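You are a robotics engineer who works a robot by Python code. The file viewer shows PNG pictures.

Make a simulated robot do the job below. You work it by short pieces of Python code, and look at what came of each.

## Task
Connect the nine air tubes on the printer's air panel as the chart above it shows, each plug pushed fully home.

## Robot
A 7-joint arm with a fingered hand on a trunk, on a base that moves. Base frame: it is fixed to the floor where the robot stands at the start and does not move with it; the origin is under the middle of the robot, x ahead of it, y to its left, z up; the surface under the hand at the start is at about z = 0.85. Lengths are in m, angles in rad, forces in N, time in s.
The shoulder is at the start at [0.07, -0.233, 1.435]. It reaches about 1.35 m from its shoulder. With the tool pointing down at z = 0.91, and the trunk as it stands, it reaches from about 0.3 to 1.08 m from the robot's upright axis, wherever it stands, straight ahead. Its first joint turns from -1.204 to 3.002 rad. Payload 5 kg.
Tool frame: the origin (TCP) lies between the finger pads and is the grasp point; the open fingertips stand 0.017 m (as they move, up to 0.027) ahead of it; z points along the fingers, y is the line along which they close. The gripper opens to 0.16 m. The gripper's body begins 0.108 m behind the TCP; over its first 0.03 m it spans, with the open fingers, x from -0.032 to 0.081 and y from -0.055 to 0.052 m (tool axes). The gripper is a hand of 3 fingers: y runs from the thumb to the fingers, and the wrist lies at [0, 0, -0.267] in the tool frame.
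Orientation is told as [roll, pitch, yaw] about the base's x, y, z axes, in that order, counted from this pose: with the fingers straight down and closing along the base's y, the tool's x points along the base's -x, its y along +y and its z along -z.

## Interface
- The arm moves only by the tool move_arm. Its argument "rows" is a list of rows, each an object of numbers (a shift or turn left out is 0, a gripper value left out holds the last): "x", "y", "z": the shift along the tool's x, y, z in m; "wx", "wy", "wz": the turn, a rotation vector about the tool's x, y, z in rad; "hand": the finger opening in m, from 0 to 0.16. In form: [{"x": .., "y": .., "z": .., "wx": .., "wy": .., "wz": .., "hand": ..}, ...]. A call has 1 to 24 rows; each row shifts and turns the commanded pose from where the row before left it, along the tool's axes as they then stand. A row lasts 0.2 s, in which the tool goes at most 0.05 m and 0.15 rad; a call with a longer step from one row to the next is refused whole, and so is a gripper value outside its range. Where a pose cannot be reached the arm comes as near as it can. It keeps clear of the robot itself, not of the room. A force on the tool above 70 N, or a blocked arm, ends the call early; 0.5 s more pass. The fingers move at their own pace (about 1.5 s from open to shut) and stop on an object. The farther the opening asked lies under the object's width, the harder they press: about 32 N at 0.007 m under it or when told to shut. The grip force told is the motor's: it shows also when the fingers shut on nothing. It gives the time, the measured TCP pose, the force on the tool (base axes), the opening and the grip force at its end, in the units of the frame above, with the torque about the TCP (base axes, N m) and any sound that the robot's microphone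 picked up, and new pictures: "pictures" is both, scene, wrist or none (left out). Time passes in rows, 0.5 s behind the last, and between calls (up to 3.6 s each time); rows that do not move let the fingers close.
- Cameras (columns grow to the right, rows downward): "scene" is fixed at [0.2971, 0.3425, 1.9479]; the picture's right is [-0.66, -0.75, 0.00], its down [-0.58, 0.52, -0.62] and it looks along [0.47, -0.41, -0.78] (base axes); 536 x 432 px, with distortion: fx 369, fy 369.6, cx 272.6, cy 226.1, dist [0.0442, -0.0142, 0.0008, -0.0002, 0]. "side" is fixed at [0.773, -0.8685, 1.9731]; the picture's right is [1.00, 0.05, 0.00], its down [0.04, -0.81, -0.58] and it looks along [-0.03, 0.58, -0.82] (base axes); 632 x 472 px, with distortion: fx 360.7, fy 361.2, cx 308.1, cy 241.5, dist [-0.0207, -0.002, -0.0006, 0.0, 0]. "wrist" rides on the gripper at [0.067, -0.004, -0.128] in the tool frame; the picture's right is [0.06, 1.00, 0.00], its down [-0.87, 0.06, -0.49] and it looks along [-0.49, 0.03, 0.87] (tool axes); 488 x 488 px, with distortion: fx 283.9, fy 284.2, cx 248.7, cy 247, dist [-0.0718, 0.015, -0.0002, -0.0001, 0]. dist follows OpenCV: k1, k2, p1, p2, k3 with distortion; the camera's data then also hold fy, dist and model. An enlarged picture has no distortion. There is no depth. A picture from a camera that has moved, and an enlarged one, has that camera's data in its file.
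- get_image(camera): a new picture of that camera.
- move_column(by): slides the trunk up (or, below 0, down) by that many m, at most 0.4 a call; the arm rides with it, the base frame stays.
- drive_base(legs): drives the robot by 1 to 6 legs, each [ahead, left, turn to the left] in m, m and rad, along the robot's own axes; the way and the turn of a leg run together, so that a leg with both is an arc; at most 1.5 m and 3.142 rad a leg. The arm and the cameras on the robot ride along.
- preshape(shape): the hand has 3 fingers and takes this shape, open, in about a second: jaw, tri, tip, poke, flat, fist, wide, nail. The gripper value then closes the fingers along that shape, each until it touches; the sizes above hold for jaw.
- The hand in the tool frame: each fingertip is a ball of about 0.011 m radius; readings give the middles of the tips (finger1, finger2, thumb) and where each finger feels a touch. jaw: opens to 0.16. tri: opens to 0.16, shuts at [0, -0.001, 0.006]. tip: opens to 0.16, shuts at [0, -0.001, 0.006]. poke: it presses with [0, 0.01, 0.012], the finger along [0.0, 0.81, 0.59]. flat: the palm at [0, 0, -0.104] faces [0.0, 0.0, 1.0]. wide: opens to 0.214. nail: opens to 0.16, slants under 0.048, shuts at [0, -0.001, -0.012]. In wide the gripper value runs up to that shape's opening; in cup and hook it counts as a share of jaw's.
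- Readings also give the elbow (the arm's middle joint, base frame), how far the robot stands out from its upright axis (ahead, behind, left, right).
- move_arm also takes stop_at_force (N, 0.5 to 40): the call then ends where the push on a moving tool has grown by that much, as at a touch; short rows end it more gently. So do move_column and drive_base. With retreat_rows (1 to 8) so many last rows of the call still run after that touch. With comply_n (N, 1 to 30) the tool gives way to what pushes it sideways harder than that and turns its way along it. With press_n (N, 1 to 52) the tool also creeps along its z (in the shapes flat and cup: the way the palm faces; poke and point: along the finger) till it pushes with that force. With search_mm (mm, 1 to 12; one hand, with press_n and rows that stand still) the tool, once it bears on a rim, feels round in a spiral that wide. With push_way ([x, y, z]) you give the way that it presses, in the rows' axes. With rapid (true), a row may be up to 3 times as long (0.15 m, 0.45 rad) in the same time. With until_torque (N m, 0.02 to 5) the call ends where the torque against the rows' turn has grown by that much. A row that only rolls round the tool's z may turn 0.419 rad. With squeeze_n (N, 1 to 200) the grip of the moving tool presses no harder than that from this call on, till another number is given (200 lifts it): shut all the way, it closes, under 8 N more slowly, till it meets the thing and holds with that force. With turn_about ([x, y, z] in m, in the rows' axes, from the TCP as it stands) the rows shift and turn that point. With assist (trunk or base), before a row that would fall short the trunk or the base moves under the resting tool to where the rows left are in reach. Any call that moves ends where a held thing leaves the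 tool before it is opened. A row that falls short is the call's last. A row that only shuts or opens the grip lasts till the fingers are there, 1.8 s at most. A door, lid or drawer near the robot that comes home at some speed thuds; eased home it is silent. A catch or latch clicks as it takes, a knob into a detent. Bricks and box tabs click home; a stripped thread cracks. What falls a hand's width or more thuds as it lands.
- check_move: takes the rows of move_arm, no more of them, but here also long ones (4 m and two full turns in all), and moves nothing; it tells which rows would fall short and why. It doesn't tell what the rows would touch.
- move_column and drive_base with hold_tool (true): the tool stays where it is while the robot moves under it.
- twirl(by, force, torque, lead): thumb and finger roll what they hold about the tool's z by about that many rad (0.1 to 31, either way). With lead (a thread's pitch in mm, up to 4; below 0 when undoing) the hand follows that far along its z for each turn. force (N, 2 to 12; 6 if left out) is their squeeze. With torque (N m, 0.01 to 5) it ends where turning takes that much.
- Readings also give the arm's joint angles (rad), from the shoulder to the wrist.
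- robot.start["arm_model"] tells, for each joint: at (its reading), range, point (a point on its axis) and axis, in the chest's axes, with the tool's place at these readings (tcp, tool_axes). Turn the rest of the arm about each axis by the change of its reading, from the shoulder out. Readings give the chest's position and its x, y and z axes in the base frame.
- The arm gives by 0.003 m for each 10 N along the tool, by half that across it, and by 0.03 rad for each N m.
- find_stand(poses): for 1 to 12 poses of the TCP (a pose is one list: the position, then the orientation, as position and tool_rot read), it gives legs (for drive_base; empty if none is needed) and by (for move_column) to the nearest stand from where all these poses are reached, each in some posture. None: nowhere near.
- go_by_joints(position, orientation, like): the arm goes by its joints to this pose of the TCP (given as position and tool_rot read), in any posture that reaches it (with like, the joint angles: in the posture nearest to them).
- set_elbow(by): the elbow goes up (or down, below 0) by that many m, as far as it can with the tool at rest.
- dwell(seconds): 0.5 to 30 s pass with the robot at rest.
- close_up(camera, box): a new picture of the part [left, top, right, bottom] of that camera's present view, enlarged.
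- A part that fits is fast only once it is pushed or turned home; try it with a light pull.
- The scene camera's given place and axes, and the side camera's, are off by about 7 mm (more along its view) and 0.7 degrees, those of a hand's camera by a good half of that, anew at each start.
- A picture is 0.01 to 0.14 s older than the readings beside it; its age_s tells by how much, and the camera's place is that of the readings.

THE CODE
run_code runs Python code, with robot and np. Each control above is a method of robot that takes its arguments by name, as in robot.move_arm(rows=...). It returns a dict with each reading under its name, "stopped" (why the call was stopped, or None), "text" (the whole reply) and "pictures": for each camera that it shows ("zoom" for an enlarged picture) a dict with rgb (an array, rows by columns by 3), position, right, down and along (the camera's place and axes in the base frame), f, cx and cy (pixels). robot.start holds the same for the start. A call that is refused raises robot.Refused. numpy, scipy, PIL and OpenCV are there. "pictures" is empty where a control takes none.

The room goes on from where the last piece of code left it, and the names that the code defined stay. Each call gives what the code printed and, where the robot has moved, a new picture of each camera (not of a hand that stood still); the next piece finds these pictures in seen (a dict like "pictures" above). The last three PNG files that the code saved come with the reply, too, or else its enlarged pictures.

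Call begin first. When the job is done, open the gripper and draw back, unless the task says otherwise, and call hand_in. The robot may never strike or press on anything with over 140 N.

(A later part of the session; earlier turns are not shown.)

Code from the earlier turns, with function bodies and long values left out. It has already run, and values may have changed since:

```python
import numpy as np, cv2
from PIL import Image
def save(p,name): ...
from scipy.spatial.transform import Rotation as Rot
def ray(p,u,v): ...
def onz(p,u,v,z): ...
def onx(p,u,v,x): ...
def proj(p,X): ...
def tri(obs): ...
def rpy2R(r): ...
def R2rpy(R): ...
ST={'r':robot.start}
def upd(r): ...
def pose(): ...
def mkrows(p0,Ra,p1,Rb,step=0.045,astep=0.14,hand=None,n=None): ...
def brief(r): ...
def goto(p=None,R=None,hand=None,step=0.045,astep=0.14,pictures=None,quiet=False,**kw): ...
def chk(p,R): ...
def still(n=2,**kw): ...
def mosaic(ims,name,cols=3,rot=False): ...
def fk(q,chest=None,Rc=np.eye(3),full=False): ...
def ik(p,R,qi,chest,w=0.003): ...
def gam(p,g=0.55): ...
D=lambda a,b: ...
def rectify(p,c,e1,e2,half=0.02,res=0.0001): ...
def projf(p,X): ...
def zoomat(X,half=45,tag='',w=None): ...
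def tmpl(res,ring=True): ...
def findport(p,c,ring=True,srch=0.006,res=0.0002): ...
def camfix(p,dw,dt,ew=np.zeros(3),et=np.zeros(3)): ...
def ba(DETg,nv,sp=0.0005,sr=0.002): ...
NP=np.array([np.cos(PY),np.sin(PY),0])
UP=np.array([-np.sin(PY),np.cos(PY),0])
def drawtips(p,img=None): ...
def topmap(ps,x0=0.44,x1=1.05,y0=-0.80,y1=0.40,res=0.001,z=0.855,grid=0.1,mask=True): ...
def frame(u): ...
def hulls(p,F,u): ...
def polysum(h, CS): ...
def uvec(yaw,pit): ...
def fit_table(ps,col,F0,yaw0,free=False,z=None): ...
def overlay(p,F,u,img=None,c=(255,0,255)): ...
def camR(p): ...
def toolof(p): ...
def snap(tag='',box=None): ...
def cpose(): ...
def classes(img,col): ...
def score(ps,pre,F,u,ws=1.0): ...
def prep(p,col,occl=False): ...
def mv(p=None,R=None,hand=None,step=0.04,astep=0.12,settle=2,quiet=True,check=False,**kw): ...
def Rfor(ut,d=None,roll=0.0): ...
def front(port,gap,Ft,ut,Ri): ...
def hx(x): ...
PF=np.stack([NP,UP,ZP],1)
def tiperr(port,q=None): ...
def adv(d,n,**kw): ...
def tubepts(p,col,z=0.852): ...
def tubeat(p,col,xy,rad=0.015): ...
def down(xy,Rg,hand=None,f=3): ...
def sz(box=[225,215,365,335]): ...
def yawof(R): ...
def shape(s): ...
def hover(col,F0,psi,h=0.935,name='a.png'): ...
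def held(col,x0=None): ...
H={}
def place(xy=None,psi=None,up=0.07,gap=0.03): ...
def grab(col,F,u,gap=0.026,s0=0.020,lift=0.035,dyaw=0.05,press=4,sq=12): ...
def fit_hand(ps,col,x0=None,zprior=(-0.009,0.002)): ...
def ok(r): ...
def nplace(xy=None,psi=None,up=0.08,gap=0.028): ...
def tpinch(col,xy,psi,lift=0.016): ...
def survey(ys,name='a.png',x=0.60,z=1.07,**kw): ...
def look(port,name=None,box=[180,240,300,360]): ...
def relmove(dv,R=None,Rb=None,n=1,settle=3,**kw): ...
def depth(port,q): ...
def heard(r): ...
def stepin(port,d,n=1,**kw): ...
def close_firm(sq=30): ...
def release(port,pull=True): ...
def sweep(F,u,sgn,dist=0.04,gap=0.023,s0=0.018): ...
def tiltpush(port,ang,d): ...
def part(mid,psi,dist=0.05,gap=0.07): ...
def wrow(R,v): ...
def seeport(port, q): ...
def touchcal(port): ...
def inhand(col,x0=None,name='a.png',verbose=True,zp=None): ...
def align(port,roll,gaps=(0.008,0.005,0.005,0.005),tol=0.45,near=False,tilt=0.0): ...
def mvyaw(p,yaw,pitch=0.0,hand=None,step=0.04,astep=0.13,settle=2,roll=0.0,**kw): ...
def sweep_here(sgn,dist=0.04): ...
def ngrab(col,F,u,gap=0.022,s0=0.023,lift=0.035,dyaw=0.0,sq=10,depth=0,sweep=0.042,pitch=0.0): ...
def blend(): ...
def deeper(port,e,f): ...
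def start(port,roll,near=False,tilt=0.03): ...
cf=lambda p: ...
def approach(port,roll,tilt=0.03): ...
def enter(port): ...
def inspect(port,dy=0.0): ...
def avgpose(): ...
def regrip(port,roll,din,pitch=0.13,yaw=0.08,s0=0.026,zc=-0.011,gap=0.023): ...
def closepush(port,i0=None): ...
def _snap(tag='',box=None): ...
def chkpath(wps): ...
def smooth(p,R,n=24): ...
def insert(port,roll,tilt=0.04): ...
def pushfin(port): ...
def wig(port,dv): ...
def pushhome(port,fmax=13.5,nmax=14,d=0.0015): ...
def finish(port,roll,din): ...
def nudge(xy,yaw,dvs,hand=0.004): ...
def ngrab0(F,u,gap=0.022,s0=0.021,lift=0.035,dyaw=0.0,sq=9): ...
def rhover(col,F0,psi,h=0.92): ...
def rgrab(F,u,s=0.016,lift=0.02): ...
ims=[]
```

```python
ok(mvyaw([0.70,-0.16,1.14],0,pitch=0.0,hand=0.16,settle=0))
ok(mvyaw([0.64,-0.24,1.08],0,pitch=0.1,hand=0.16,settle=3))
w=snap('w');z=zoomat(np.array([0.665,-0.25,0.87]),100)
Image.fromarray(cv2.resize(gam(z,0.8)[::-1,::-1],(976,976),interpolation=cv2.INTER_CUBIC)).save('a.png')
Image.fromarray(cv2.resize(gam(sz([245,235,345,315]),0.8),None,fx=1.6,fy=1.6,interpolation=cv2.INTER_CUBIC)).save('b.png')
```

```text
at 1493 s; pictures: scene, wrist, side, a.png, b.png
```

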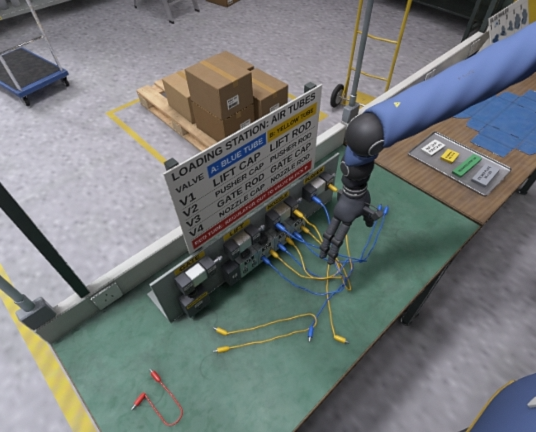

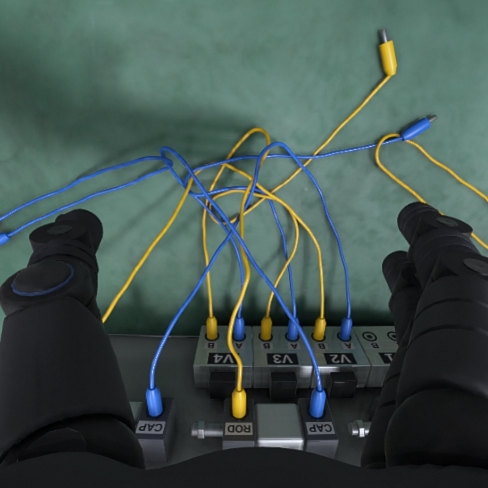

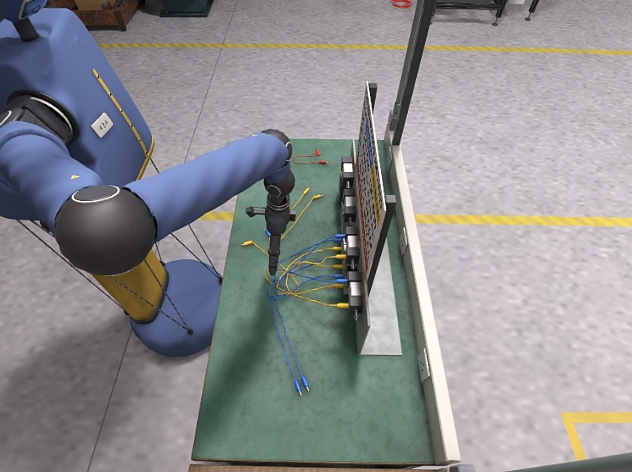

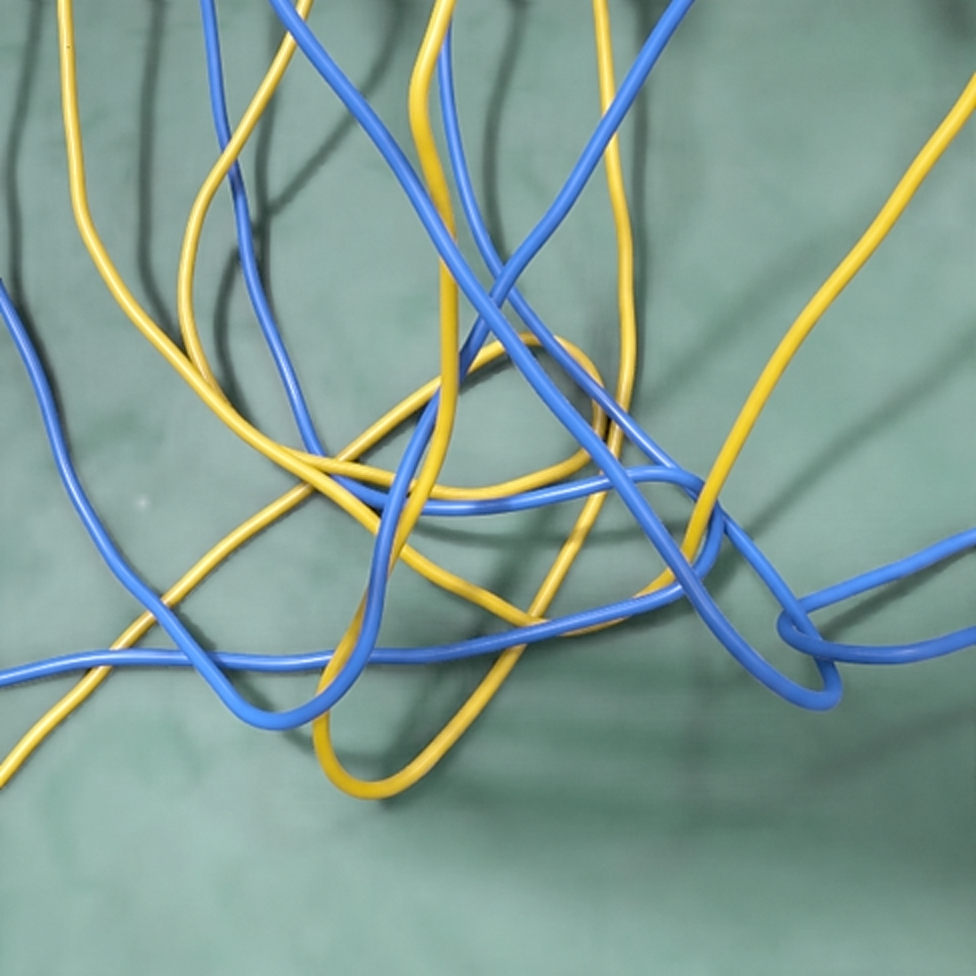

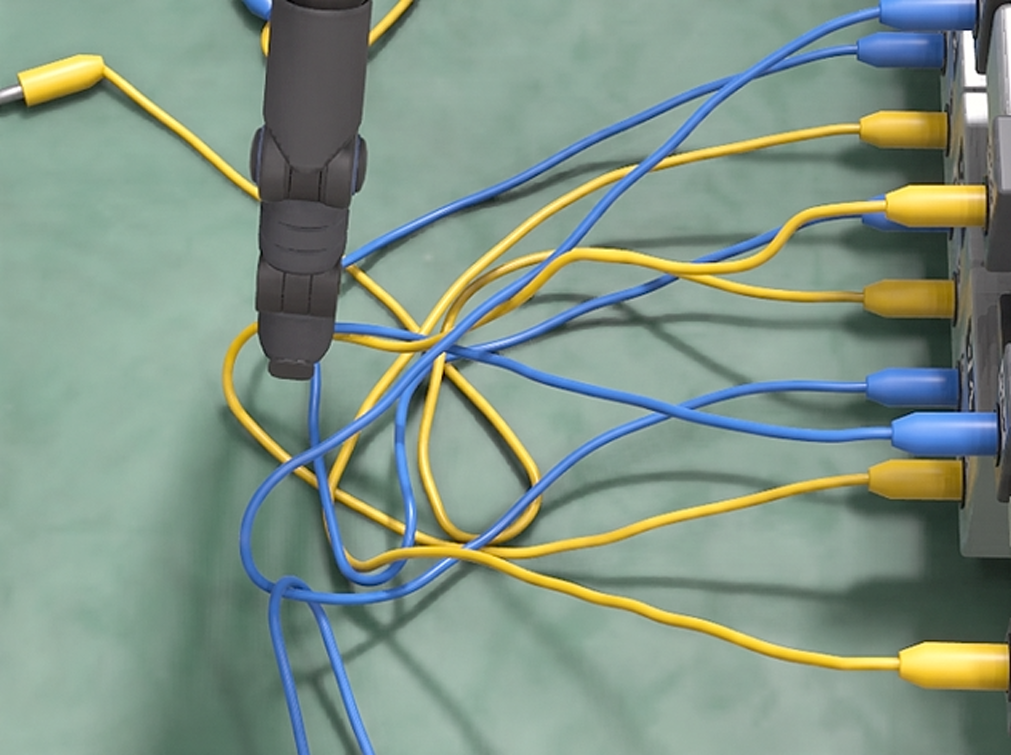

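```python
ok(mvyaw([0.62,0.06,1.05],0,pitch=0.1,hand=0.16,settle=3))
w=snap('w');z=zoomat(np.array([0.585,-0.045,0.855]),45)
mosaic([gam(z,0.8)[::-1,::-1].copy(),topmap([w],x0=0.42,x1=0.908,y0=-0.17,y1=0.318)[:488,:488]],'a.png',cols=2)
```

```text
at 1496 s; pictures: scene, wrist, side, a.png
```

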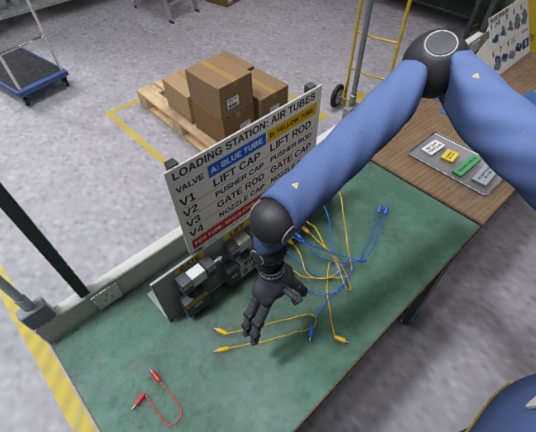

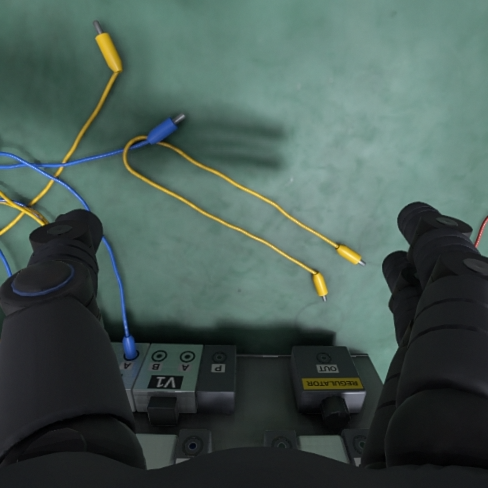

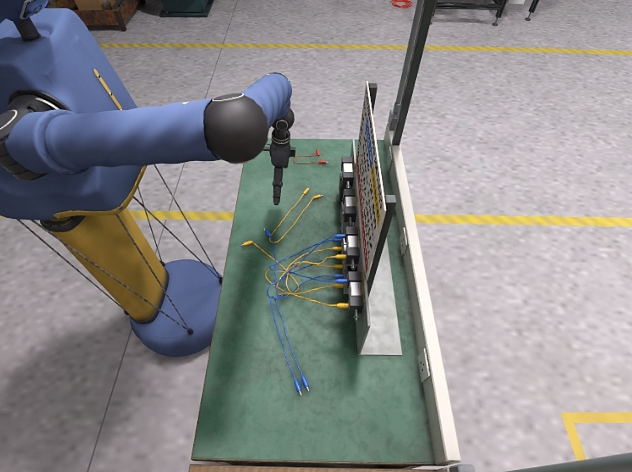

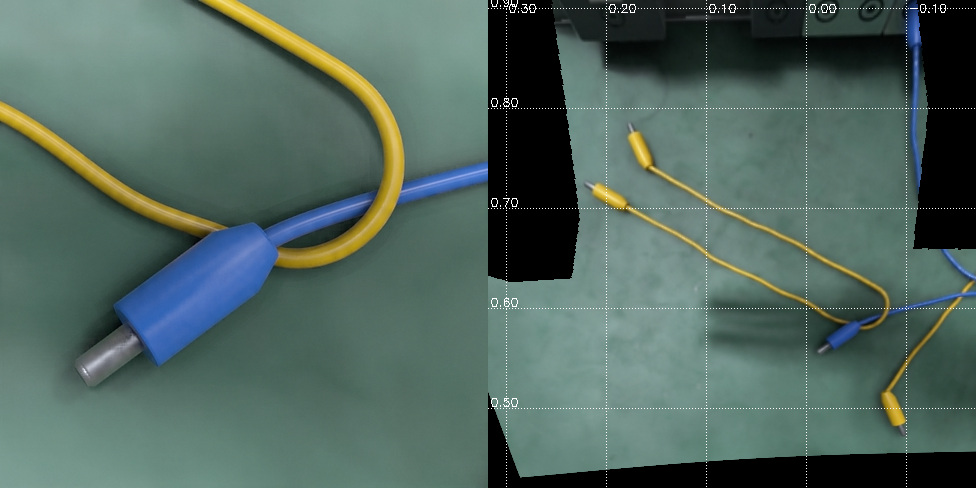

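```python
F,u,s,img=hover('y',[0.718,0.21],1.05,h=0.92)
if s>250:
    ngrab0(F,u,s0=0.019,sq=9,lift=0.02);i2=held('y')
    ok(mvyaw([0.62,0.22,0.875],1.5,step=0.015,settle=0))
    ok(mvyaw([0.54,0.21,0.875],1.8,step=0.015,settle=0))
    Fw,psi=nplace([0.50,0.19],psi=1.95)
    ok(mvyaw([0.58,0.06,1.05],0,pitch=0.1,hand=0.16,settle=3))
    w=snap('w');z=zoomat(np.array([0.575,-0.045,0.855]),55)
    mosaic([gam(z,0.8)[::-1,::-1].copy(),topmap([w],x0=0.42,x1=0.908,y0=-0.17,y1=0.318)[:488,:488]],'a.png',cols=2)
```

```text
plug [0.7178 0.2084 0.8565] psi 1.049 score 342
down [0.7067 0.1925 0.8538] [-0.0021  0.0008] [-0.2, 0.1, 2.3] [None, None, [0.0045, -0.0522, -0.009]]
Traceback (most recent call last):
  File "code148", line 3, in <module>
    ngrab0(F,u,s0=0.019,sq=9,lift=0.02);i2=held('y')
    ~~~~~~^^^^^^^^^^^^^^^^^^^^^^^^^^^^^
  File "code134", line 13, in ngrab0
    if pz_[2]>0.8535: raise RuntimeError('not down')
                      ^^^^^^^^^^^^^^^^^^^^^^^^^^^^^^
RuntimeError: not down
at 1505 s; pictures: scene, wrist, side, a.png
```

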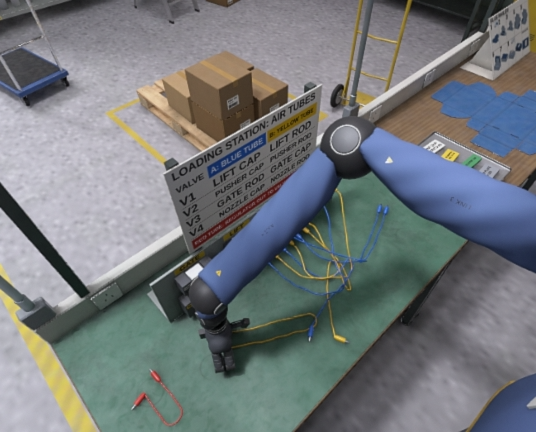

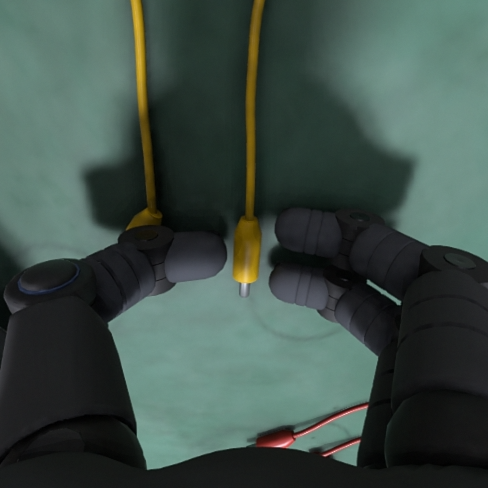

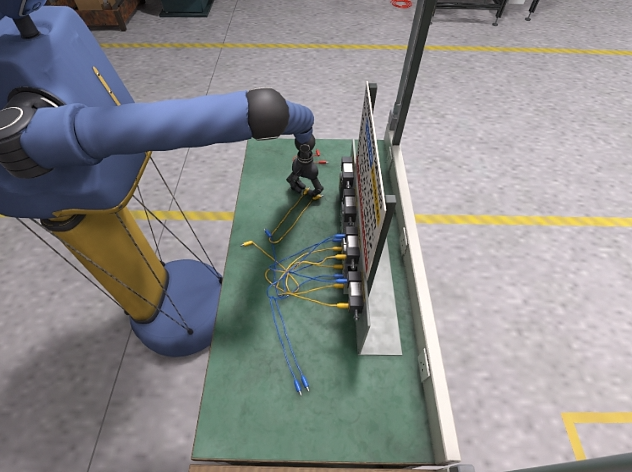

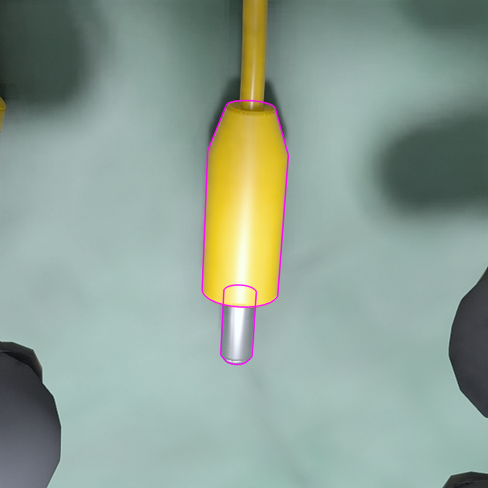

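```python
sweep_here(1,0.055)
v=np.array([-u[1],u[0],0])
F,u,s,img=hover('y',F+v*0.043,1.1,h=0.92)
if s>250:
    ngrab0(F,u,s0=0.019,sq=9,lift=0.02);i2=held('y')
    ok(mvyaw([0.61,0.22,0.875],1.5,step=0.015,settle=0))
    ok(mvyaw([0.54,0.21,0.875],1.8,step=0.015,settle=0))
    Fw,psi=nplace([0.505,0.19],psi=1.95)
    ok(mvyaw([0.58,0.06,1.05],0,pitch=0.1,hand=0.16,settle=3))
    w=snap('w');z=zoomat(np.array([0.575,-0.045,0.855]),55)
    mosaic([gam(z,0.8)[::-1,::-1].copy(),topmap([w],x0=0.42,x1=0.908,y0=-0.17,y1=0.318)[:488,:488]],'a.png',cols=2)
```

```text
plug [0.6747 0.2248 0.8565] psi 1.330 score 375
down [0.671  0.208  0.8469] [0.0004 0.0017] [-0.4, -1.1, 3.0] [[0.0192, 0.017, -0.0002], [-0.0111, 0.0164, -0.0003], [-0.0013, -0.023, -0.0009]]
  again [0.6704 0.2045 0.8488] [-0.0003 -0.0017]
  again [0.6704 0.2063 0.848 ] [-0.0003  0.0001]
gf 9.2 tips [[0.0144, 0.0125, -0.0114], [-0.0144, 0.0126, -0.0117], [-0.0005, -0.0161, -0.0128]] touch [[0.0137, 0.0053, -0.009], [-0.0133, 0.0037, -0.0103], [-0.0007, -0.0081, -0.0092]] None
inhand F [-0.0188 -0.0024 -0.0082] yaw 0.115 pitch -0.002 tip [-0.0327 -0.004  -0.0083] score 592 touchz [-0.009, -0.0103, -0.0092]
placed [0.5045 0.1883 0.8477] [0.4997 0.2065 0.856 ] 1.838862526851071
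at 1539 s; pictures: scene, wrist, side, a.png
```

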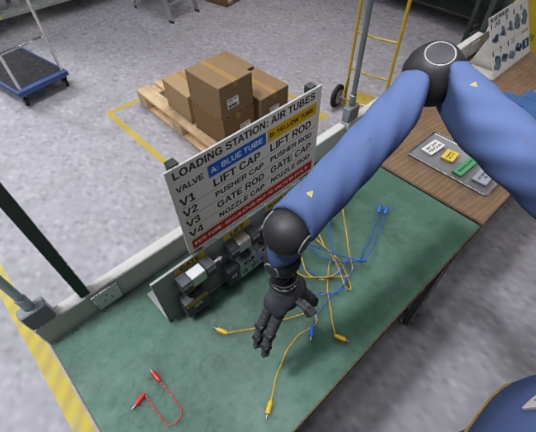

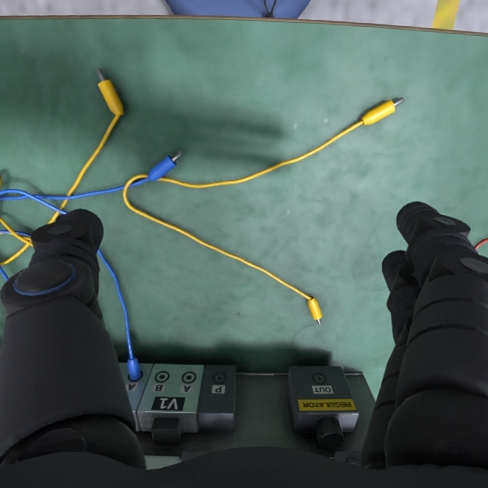

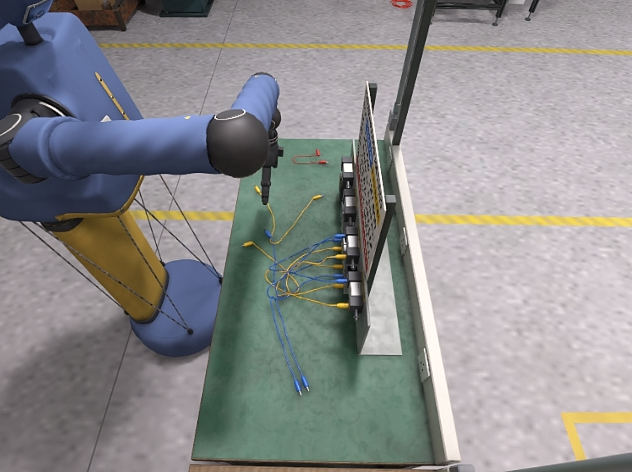

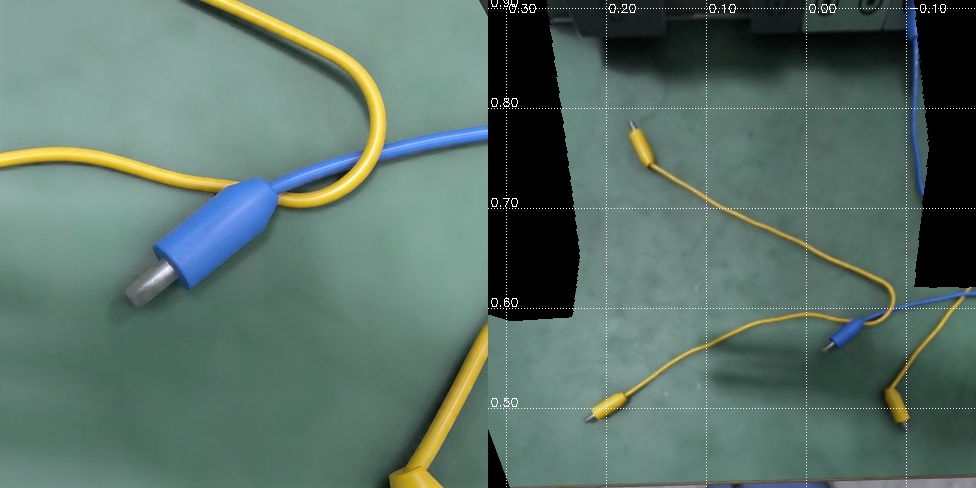

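```python
def approach2(port,roll,gap=0.075,up=0.015,tilt=0.03):
    Ri=Rot.from_rotvec(-tilt*UP).as_matrix()@Rfor(H['ut'],roll=roll)
    tgt=front(port,gap,H['Ft'],H['ut'],Ri)+[0,0,up]
    ok(mv(tgt,Ri,step=0.02,astep=0.1,check=True));print(ST['r']['joint angles'],ST['r']['force'])
    x0=H['x'].copy();img=held(H['col'],x0)
    if abs(H['x'][4]-x0[4])>5 or np.linalg.norm(H['x'][:3]-x0[:3])>6:
        mosaic([img],'a.png',cols=1);raise RuntimeError('fit jumped')
    blend();return img
F,u,s,img=hover('y',[0.774,0.168],0.45,h=0.92)
if s>250:
    ngrab0(F,u,s0=0.0218,sq=9);img2=held('y')
    if -0.0255<H['Ft'][0]<-0.0198 and abs(H['x'][4])<5:
        ok(mvyaw([0.75,0.06,0.93],0.2,step=0.02,settle=0))
        img3=approach2('V1B',-0.4)
        mosaic([img,img2,img3],'a.png')
    else: mosaic([img,img2],'a.png',cols=2)
```

```text
plug [0.7703 0.1693 0.8565] psi 0.438 score 329
down [0.7497 0.1607 0.8494] [-0.0011  0.0011] [-0.1, 0.1, 4.5] [[0.0177, 0.0176, -0.0011], [-0.0121, 0.0169, -0.0012], [-0.0001, -0.0233, -0.0008]]
gf 6.2 tips [[0.0149, 0.0119, -0.0124], [-0.0149, 0.0133, -0.0119], [0.0003, -0.0165, -0.0135]] touch [[0.0102, 0.0059, -0.0092], [-0.0141, 0.0037, -0.0106], [-0.0021, -0.0066, -0.0086]] None
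inhand F [-0.0226 -0.0034 -0.008 ] yaw 0.174 pitch -0.025 tip [-0.0363 -0.0059 -0.0084] score 574 touchz [-0.0092, -0.0106, -0.0086]
[1.73, 0.054, -2.269, 1.585, -1.286, 0.103, 1.285] [0.5, -0.1, 0.1]
inhand F [-0.0232 -0.0037 -0.0075] yaw 0.182 pitch -0.041 tip [-0.0369 -0.0062 -0.0081] score 584 touchz [-0.0088, -0.0097, -0.008]
blend dz -0.2
at 1557 s; pictures: scene, wrist, side, a.png
```

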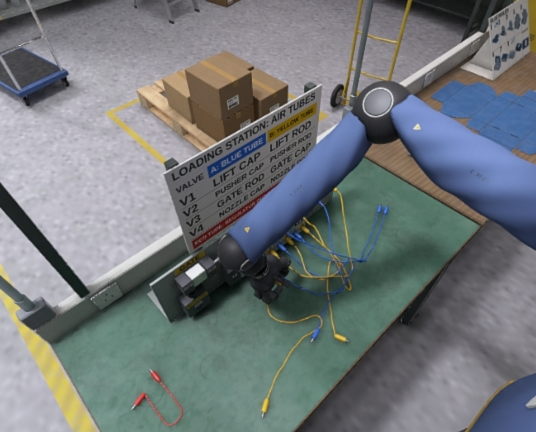

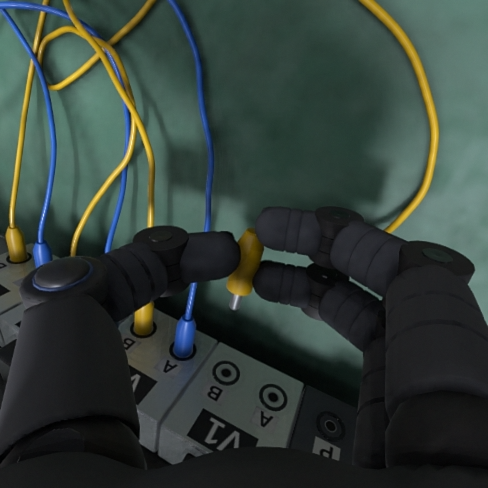

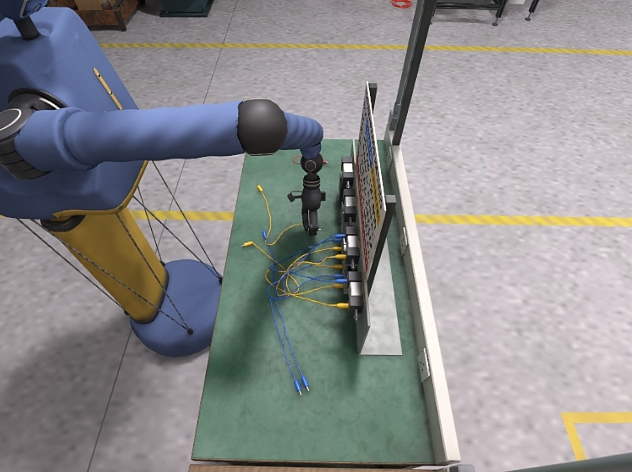

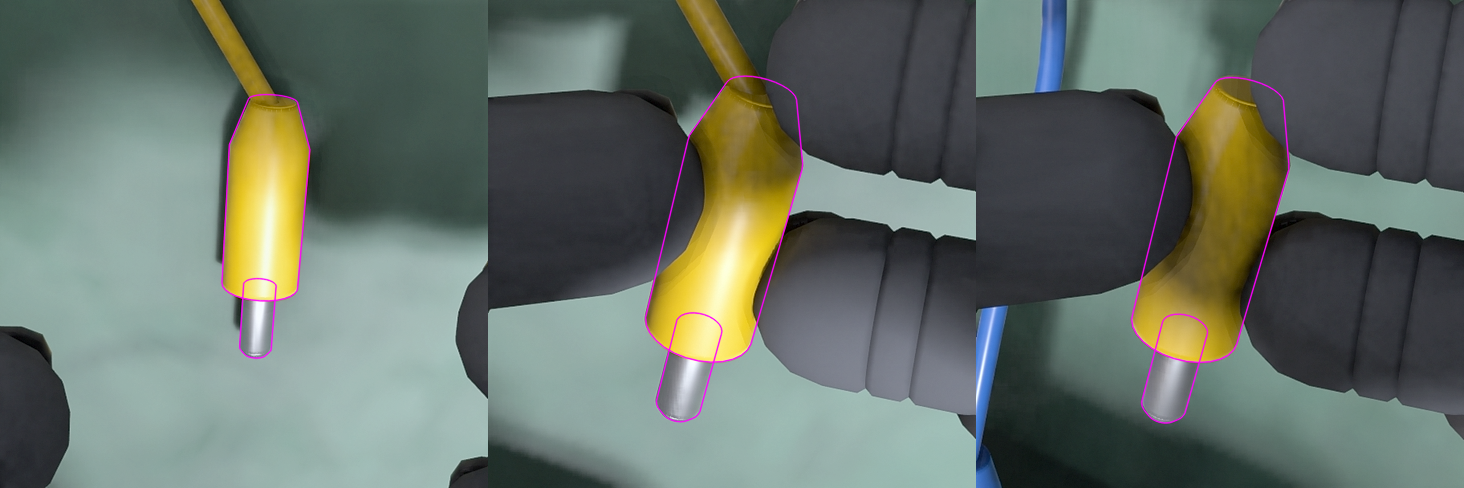

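```python
def deeper(port,e,f):
    k=0;img=None;r=ST['r']
    while e[0]<6.8 and f<6.5 and k<5:
        fp=PF.T@np.array(r.get('mean force') or r['force'])
        lat=PF@np.array([0,np.clip(fp[1]*0.0005,-0.0006,0.0006),np.clip((fp[2]+0.7)*0.0006,-0.0008,0.001)]) if f>2.5 else np.zeros(3)
        r=relmove(NP*(0.0018 if f<4.5 else 0.0008)+lat,n=1,settle=3);q,img=look(port);e=depth(port,q);f=-np.dot(r['mean force'],NP)
        print('deeper',e.round(1),r['mean force'],r['wrist_torque'],r['grip_force']);k+=1
    return img,e,f
insert('V1B',-0.4)
```

```text
tip [-15.82   0.7   -1.77] off [-0.4 -1.7  0. ] sc 0.91 dir [0.999 0.001 0.039] [0.58, -0.19, 0.04]
tip [-8.12  1.08 -0.62] off [-0.4 -0.7 -0.2] sc 0.90 dir [ 0.999 -0.002  0.036] [-0.2, -0.43, -0.3]
tip [-4.59  0.21  0.62] off [-0.5 -0.5 -0.3] sc 0.89 dir [0.999 0.009 0.042] [0.05, -0.24, -0.08]
d [3.2 0.2 0. ] F [-1.8, -0.06, -0.27] T [-0.02, -0.06, 0.09] gf 6.3  []
deeper [ 6.4  0.6 -0.5] [-4.94, 0.31, 0.02] [0.01, -0.24, 0.11] 9.6
deeper [6.8 0.1 0.9] [-5.56, -0.72, -0.61] [0.05, -0.34, 0.13] 5.4
deeper [5.7 1.  0. ] [-5.9, -0.32, -0.31] [-0.02, -0.38, 0.2] 8.9
deeper [6.  1.  0.1] [-6.38, 0.17, -0.78] [-0.01, -0.5, 0.23] 9.3
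deeper [7.8 0.1 1.2] [-7.53, 0.77, -1.01] [-0.11, -0.54, 0.33] 9.4
regrip pose [ 8.   0.2 -1.5] [-0.28, 0.09, 0.06] None
closed [-0.59, 0.15, -0.14] [-0.01, 0.01, 0.04] 26.5 [[0.0148, 0.0068, -0.0112], [-0.0144, 0.0117, -0.0128], [-0.0003, -0.0174, -0.0146]] [[0.008, 0.0028, -0.0106], [-0.0145, 0.0042, -0.0123], [-0.0003, -0.008, -0.0125]]
d [ 8.2  0.2 -1.9] F [-4.3  0.8  0.1] T [-0.01, -0.04, 0.06] gf 26.3  []
d [ 9.9  0.7 -2. ] F [-7.   0.7 -0.4] T [-0.01, -0.05, 0.06] gf 26.1  []
d [11.5  0.5 -1.7] F [-9.5  0.3  0.6] T [0.0, -0.07, 0.02] gf 26.1  []
d [11.7  2.2 -0.9] F [-11.1  -0.5   0.2] T [-0.01, -0.06, 0.0] gf 26.4  []
d [13.8  1.5 -0.9] F [-9.1  0.  -1.4] T [0.0, -0.01, 0.06] gf 26.2  []
d [15.5  0.7 -1.2] F [-8.6  0.5  0. ] T [-0.03, -0.02, 0.05] gf 26.0  ['heard: snap']
d [15.4  0.6  0.5] F [-12.9   0.5   0.4] T [0.01, -0.13, 0.1] gf 26.3  []
d [15.6  0.5  0.4] F [-17.7   0.6   0.2] T [-0.01, -0.19, 0.06] gf 26.0  []
snapped True
d [15.   0.6  0.7] F [-4.2, 0.46, -0.2] T [-0.03, 0.05, 0.05] gf 26.3  []
d [15.   0.4  0.7] F [-1.97, 1.59, -0.34] T [-0.03, 0.04, 0.03] gf 26.3  []
d [14.2  0.1 -1. ] F [3.69, 2.49, -1.36] T [-0.03, 0.09, 0.05] gf 25.8  []
at 1594 s; pictures: scene, wrist, side, b.png, a.png
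```

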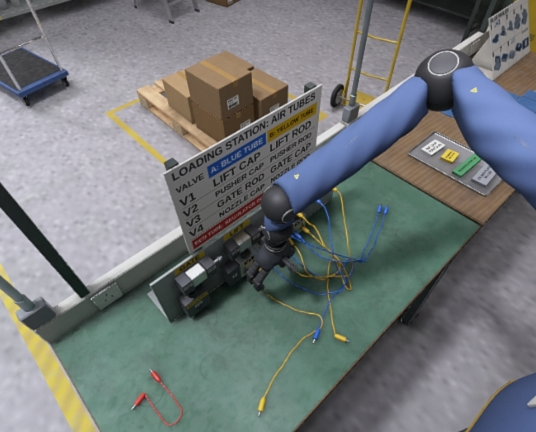

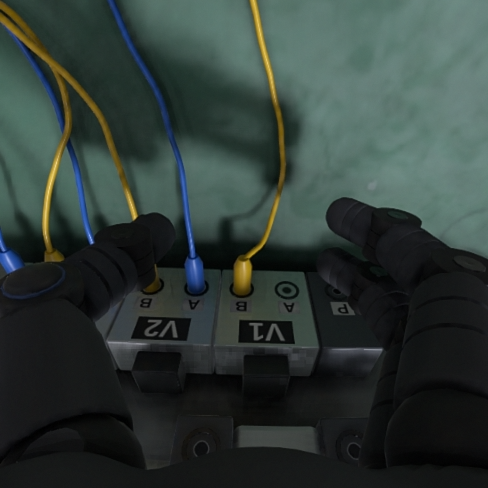

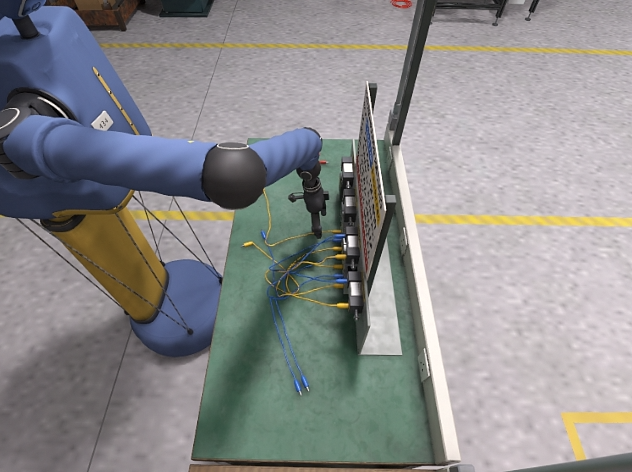

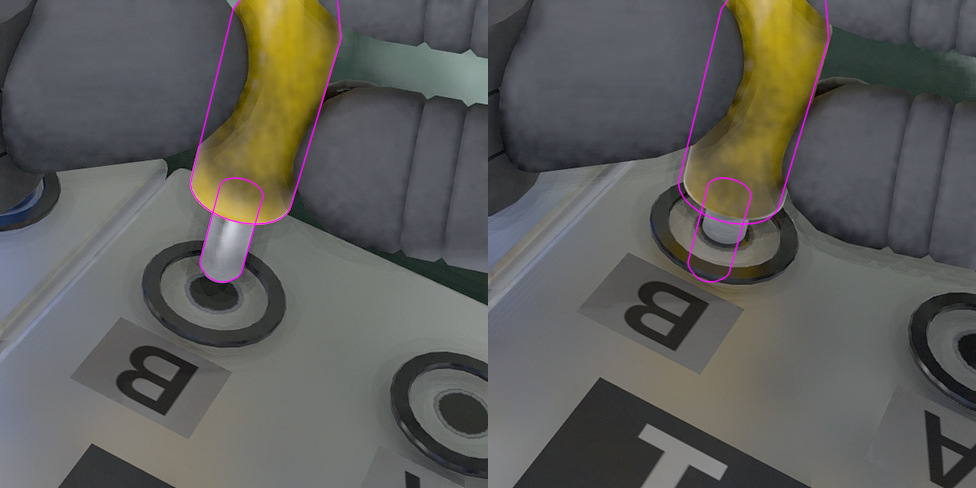

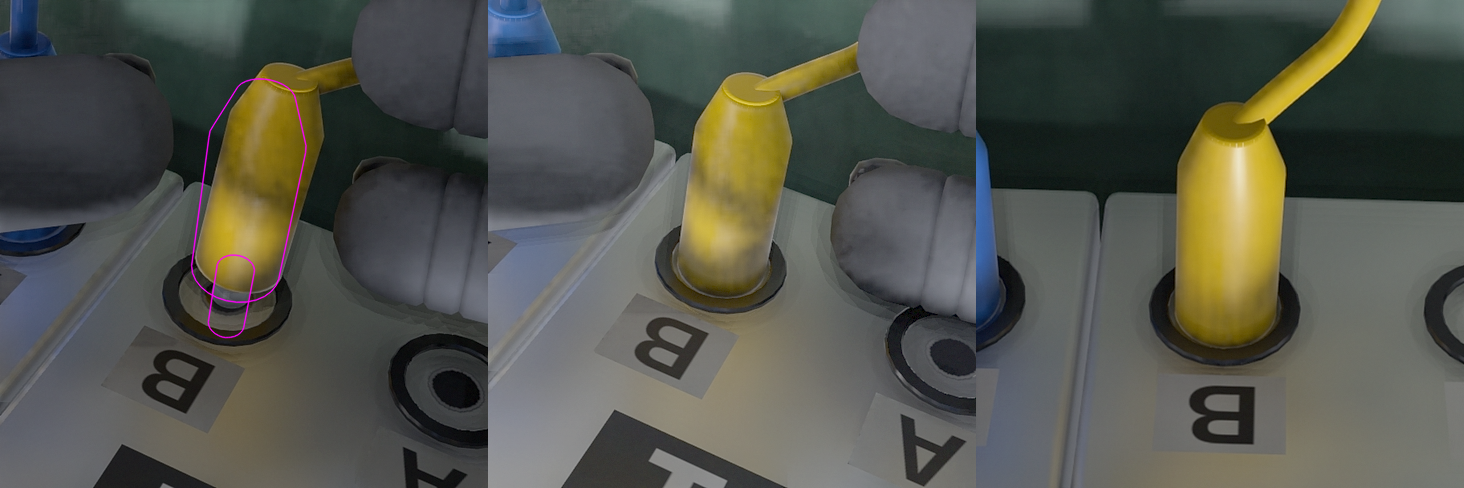

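```python
ok(mvyaw([0.72,-0.03,1.0],0,pitch=0.0,hand=0.08,settle=0))
ok(mvyaw([0.62,-0.03,1.13],0,pitch=0.0,hand=0.16,settle=0))
ms=survey([0.02,-0.25,-0.52],'b.png',y0=-0.8,y1=0.3,z=1.12,x=0.58)
```

```text
at 1603 s; pictures: scene, wrist, side, b.png
```

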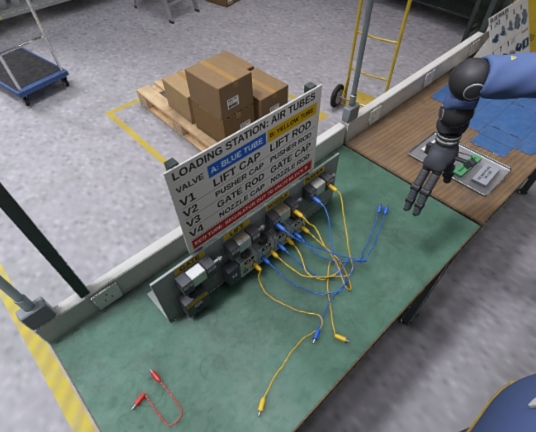

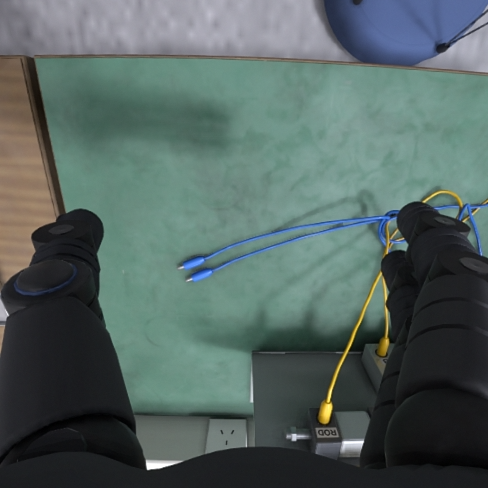

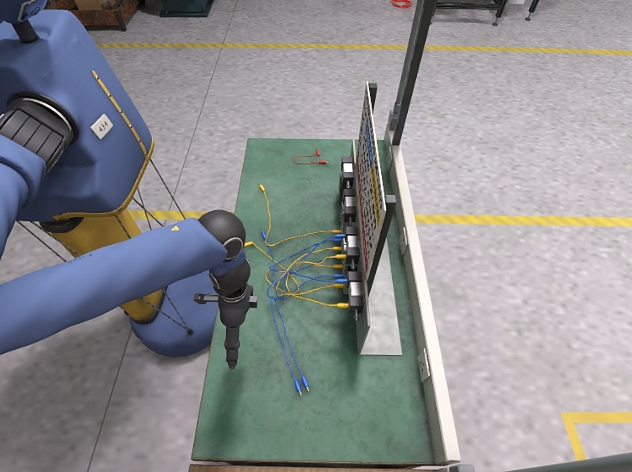

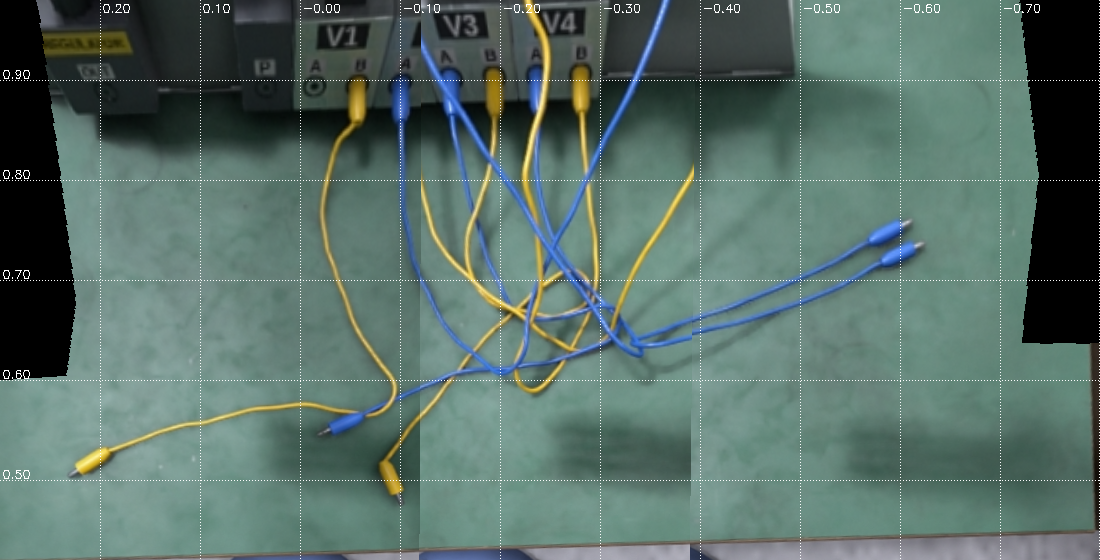

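```python
F,u,s,img=hover('b',[0.731,-0.612],-1.2,h=0.93)
z=zoomat(F+[0.012,0.012,0],60);F2,u2,s2=fit_table([z],'b',[0.754,-0.598],-1.15);print(F2,u2,s2)
mosaic([img,overlay(z,F2,u2)],'a.png',cols=2);print(ST['r']['joint angles'])
```

```text
plug [ 0.7315 -0.6108  0.8565] psi -1.132 score 356
[ 0.7529 -0.5981  0.8565] [ 0.451  -0.8925  0.    ] 366.0196168143477
[1.742, 1.098, -2.147, 1.58, -1.147, 0.068, 1.67]
at 1608 s; pictures: scene, wrist, side, a.png
```

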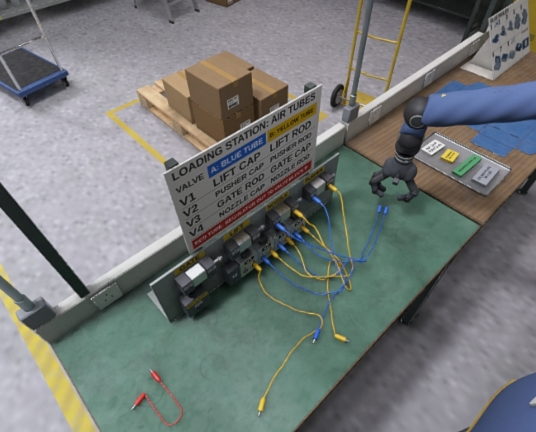

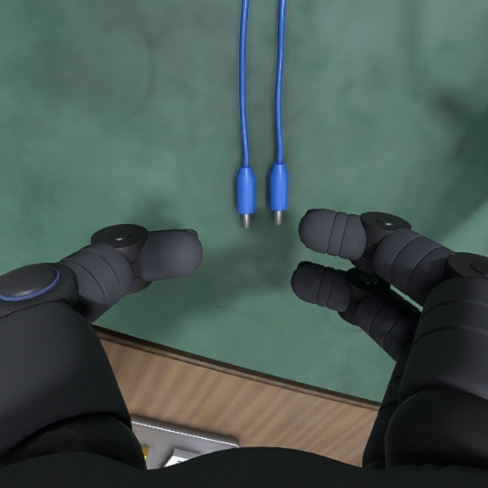

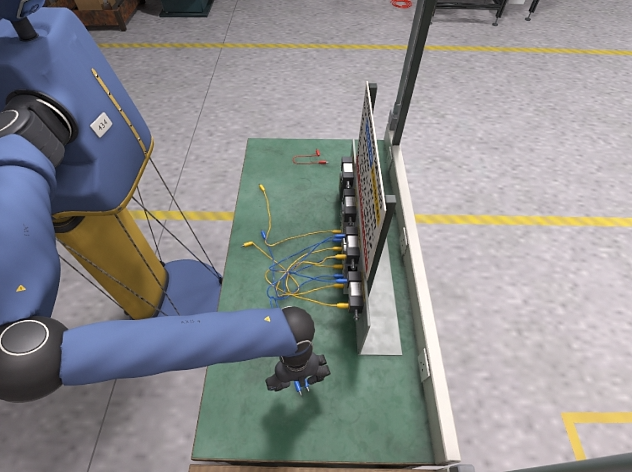

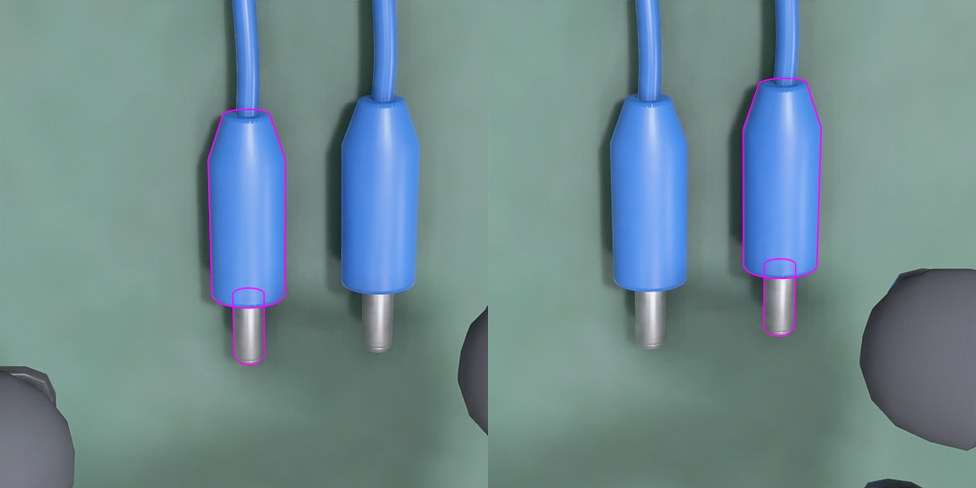

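```python
mid=(F+F2)/2-0.019*u
im=part(mid,-1.13,dist=0.075)
shape('nail')
v=np.array([-u[1],u[0],0])
F,u,s,img=hover('b',F-v*0.075,-1.3,h=0.93)
```

```text
t 1615.6 p [0.7749, -0.569, 0.8766] rot [0.098, 0.001, -1.125] F [0.3, -0.5, 1.1] gap 0.0698 gf 0.0 stop None
None
t 1619.2 p [0.7079, -0.6006, 0.8768] rot [0.098, 0.001, -1.125] F [0.4, 0.1, -0.3] gap 0.0698 gf 0.1 stop None
plug [ 0.6493 -0.6264  0.8565] psi -1.653 score 395
at 1624 s; pictures: scene, wrist, side, a.png
```

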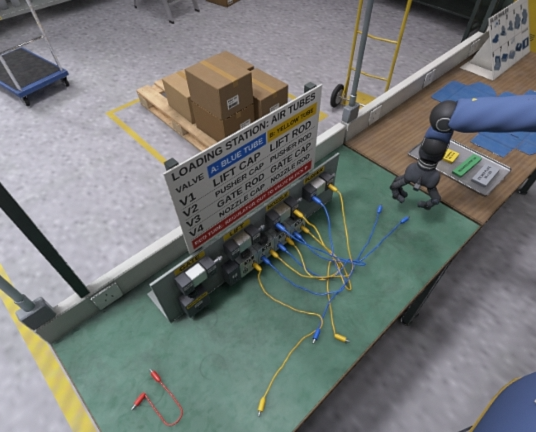

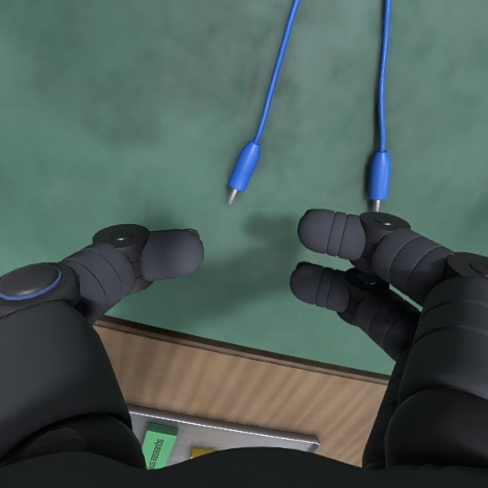

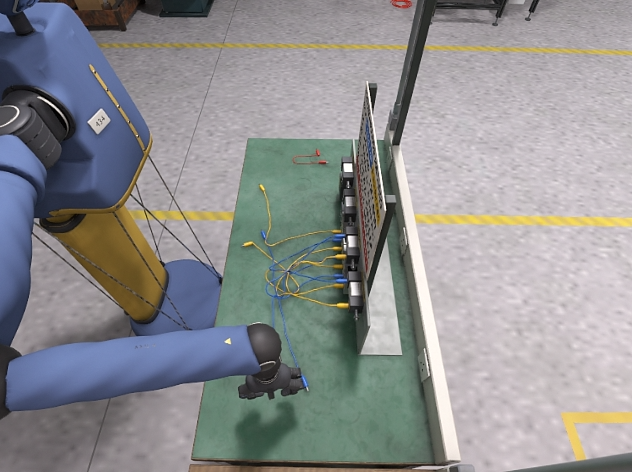

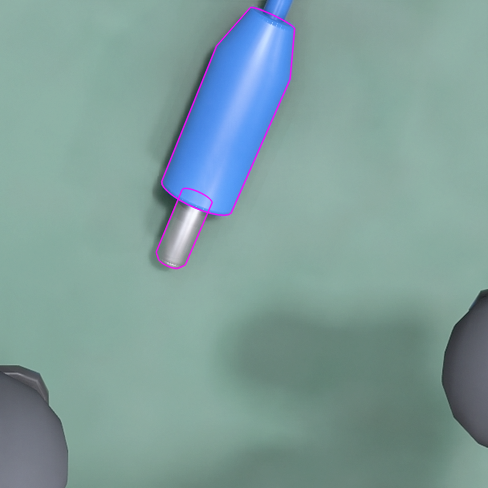

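```python
F,u,s,img=hover('b',F,-1.65,h=0.92);print(ST['r']['joint angles'])
ngrab0(F,u,s0=0.0185,sq=12);img2=held('b')
r=ok(mvyaw([0.64,-0.58,1.05],-1.0,pitch=-0.3,step=0.02,astep=0.08,settle=3));print(r.get('mean force'),r.get('touch'))
a=gam(sz([215,235,375,395]),0.8)
r=ok(mvyaw([0.66,-0.54,1.22],-0.4,pitch=-0.6,step=0.015,astep=0.08,settle=3));print(r.get('mean force'),r.get('touch'))
b=gam(sz([215,235,375,395]),0.8)
mosaic([img2,cv2.resize(a,(488,488)),cv2.resize(b,(488,488))],'a.png')
```

```text
plug [ 0.6476 -0.6265  0.8565] psi -1.656 score 380
[1.609, 1.265, -1.939, 1.726, -1.241, -0.047, 2.101]
down [ 0.6474 -0.6084  0.8485] [-0.0012 -0.0003] [1.0, -1.3, 5.0] [[0.0141, 0.0184, -0.0005], [-0.0165, 0.0178, -0.0021], [-0.0006, -0.0235, -0.0016]]
gf 12.1 tips [[0.0149, 0.0127, -0.0117], [-0.0149, 0.013, -0.0124], [0.0, -0.0165, -0.0127]] touch [[0.0135, 0.0054, -0.0104], [-0.015, 0.005, -0.0096], [-0.001, -0.0084, -0.0085]] None
inhand F [-0.0169 -0.0013 -0.0079] yaw 0.064 pitch -0.011 tip [-0.0309 -0.0022 -0.0081] score 603 touchz [-0.0104, -0.0096, -0.0085]
[0.03, -0.16, -0.2] [[0.0134, 0.0048, -0.0091], [-0.0161, 0.0053, -0.0108], [-0.0012, -0.0078, -0.0099]]
[-0.1, 0.25, -0.18] [[0.013, 0.0055, -0.0093], [-0.0159, 0.0051, -0.0097], [-0.0004, -0.0076, -0.0098]]
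at 1642 s; pictures: scene, wrist, side, a.png
```

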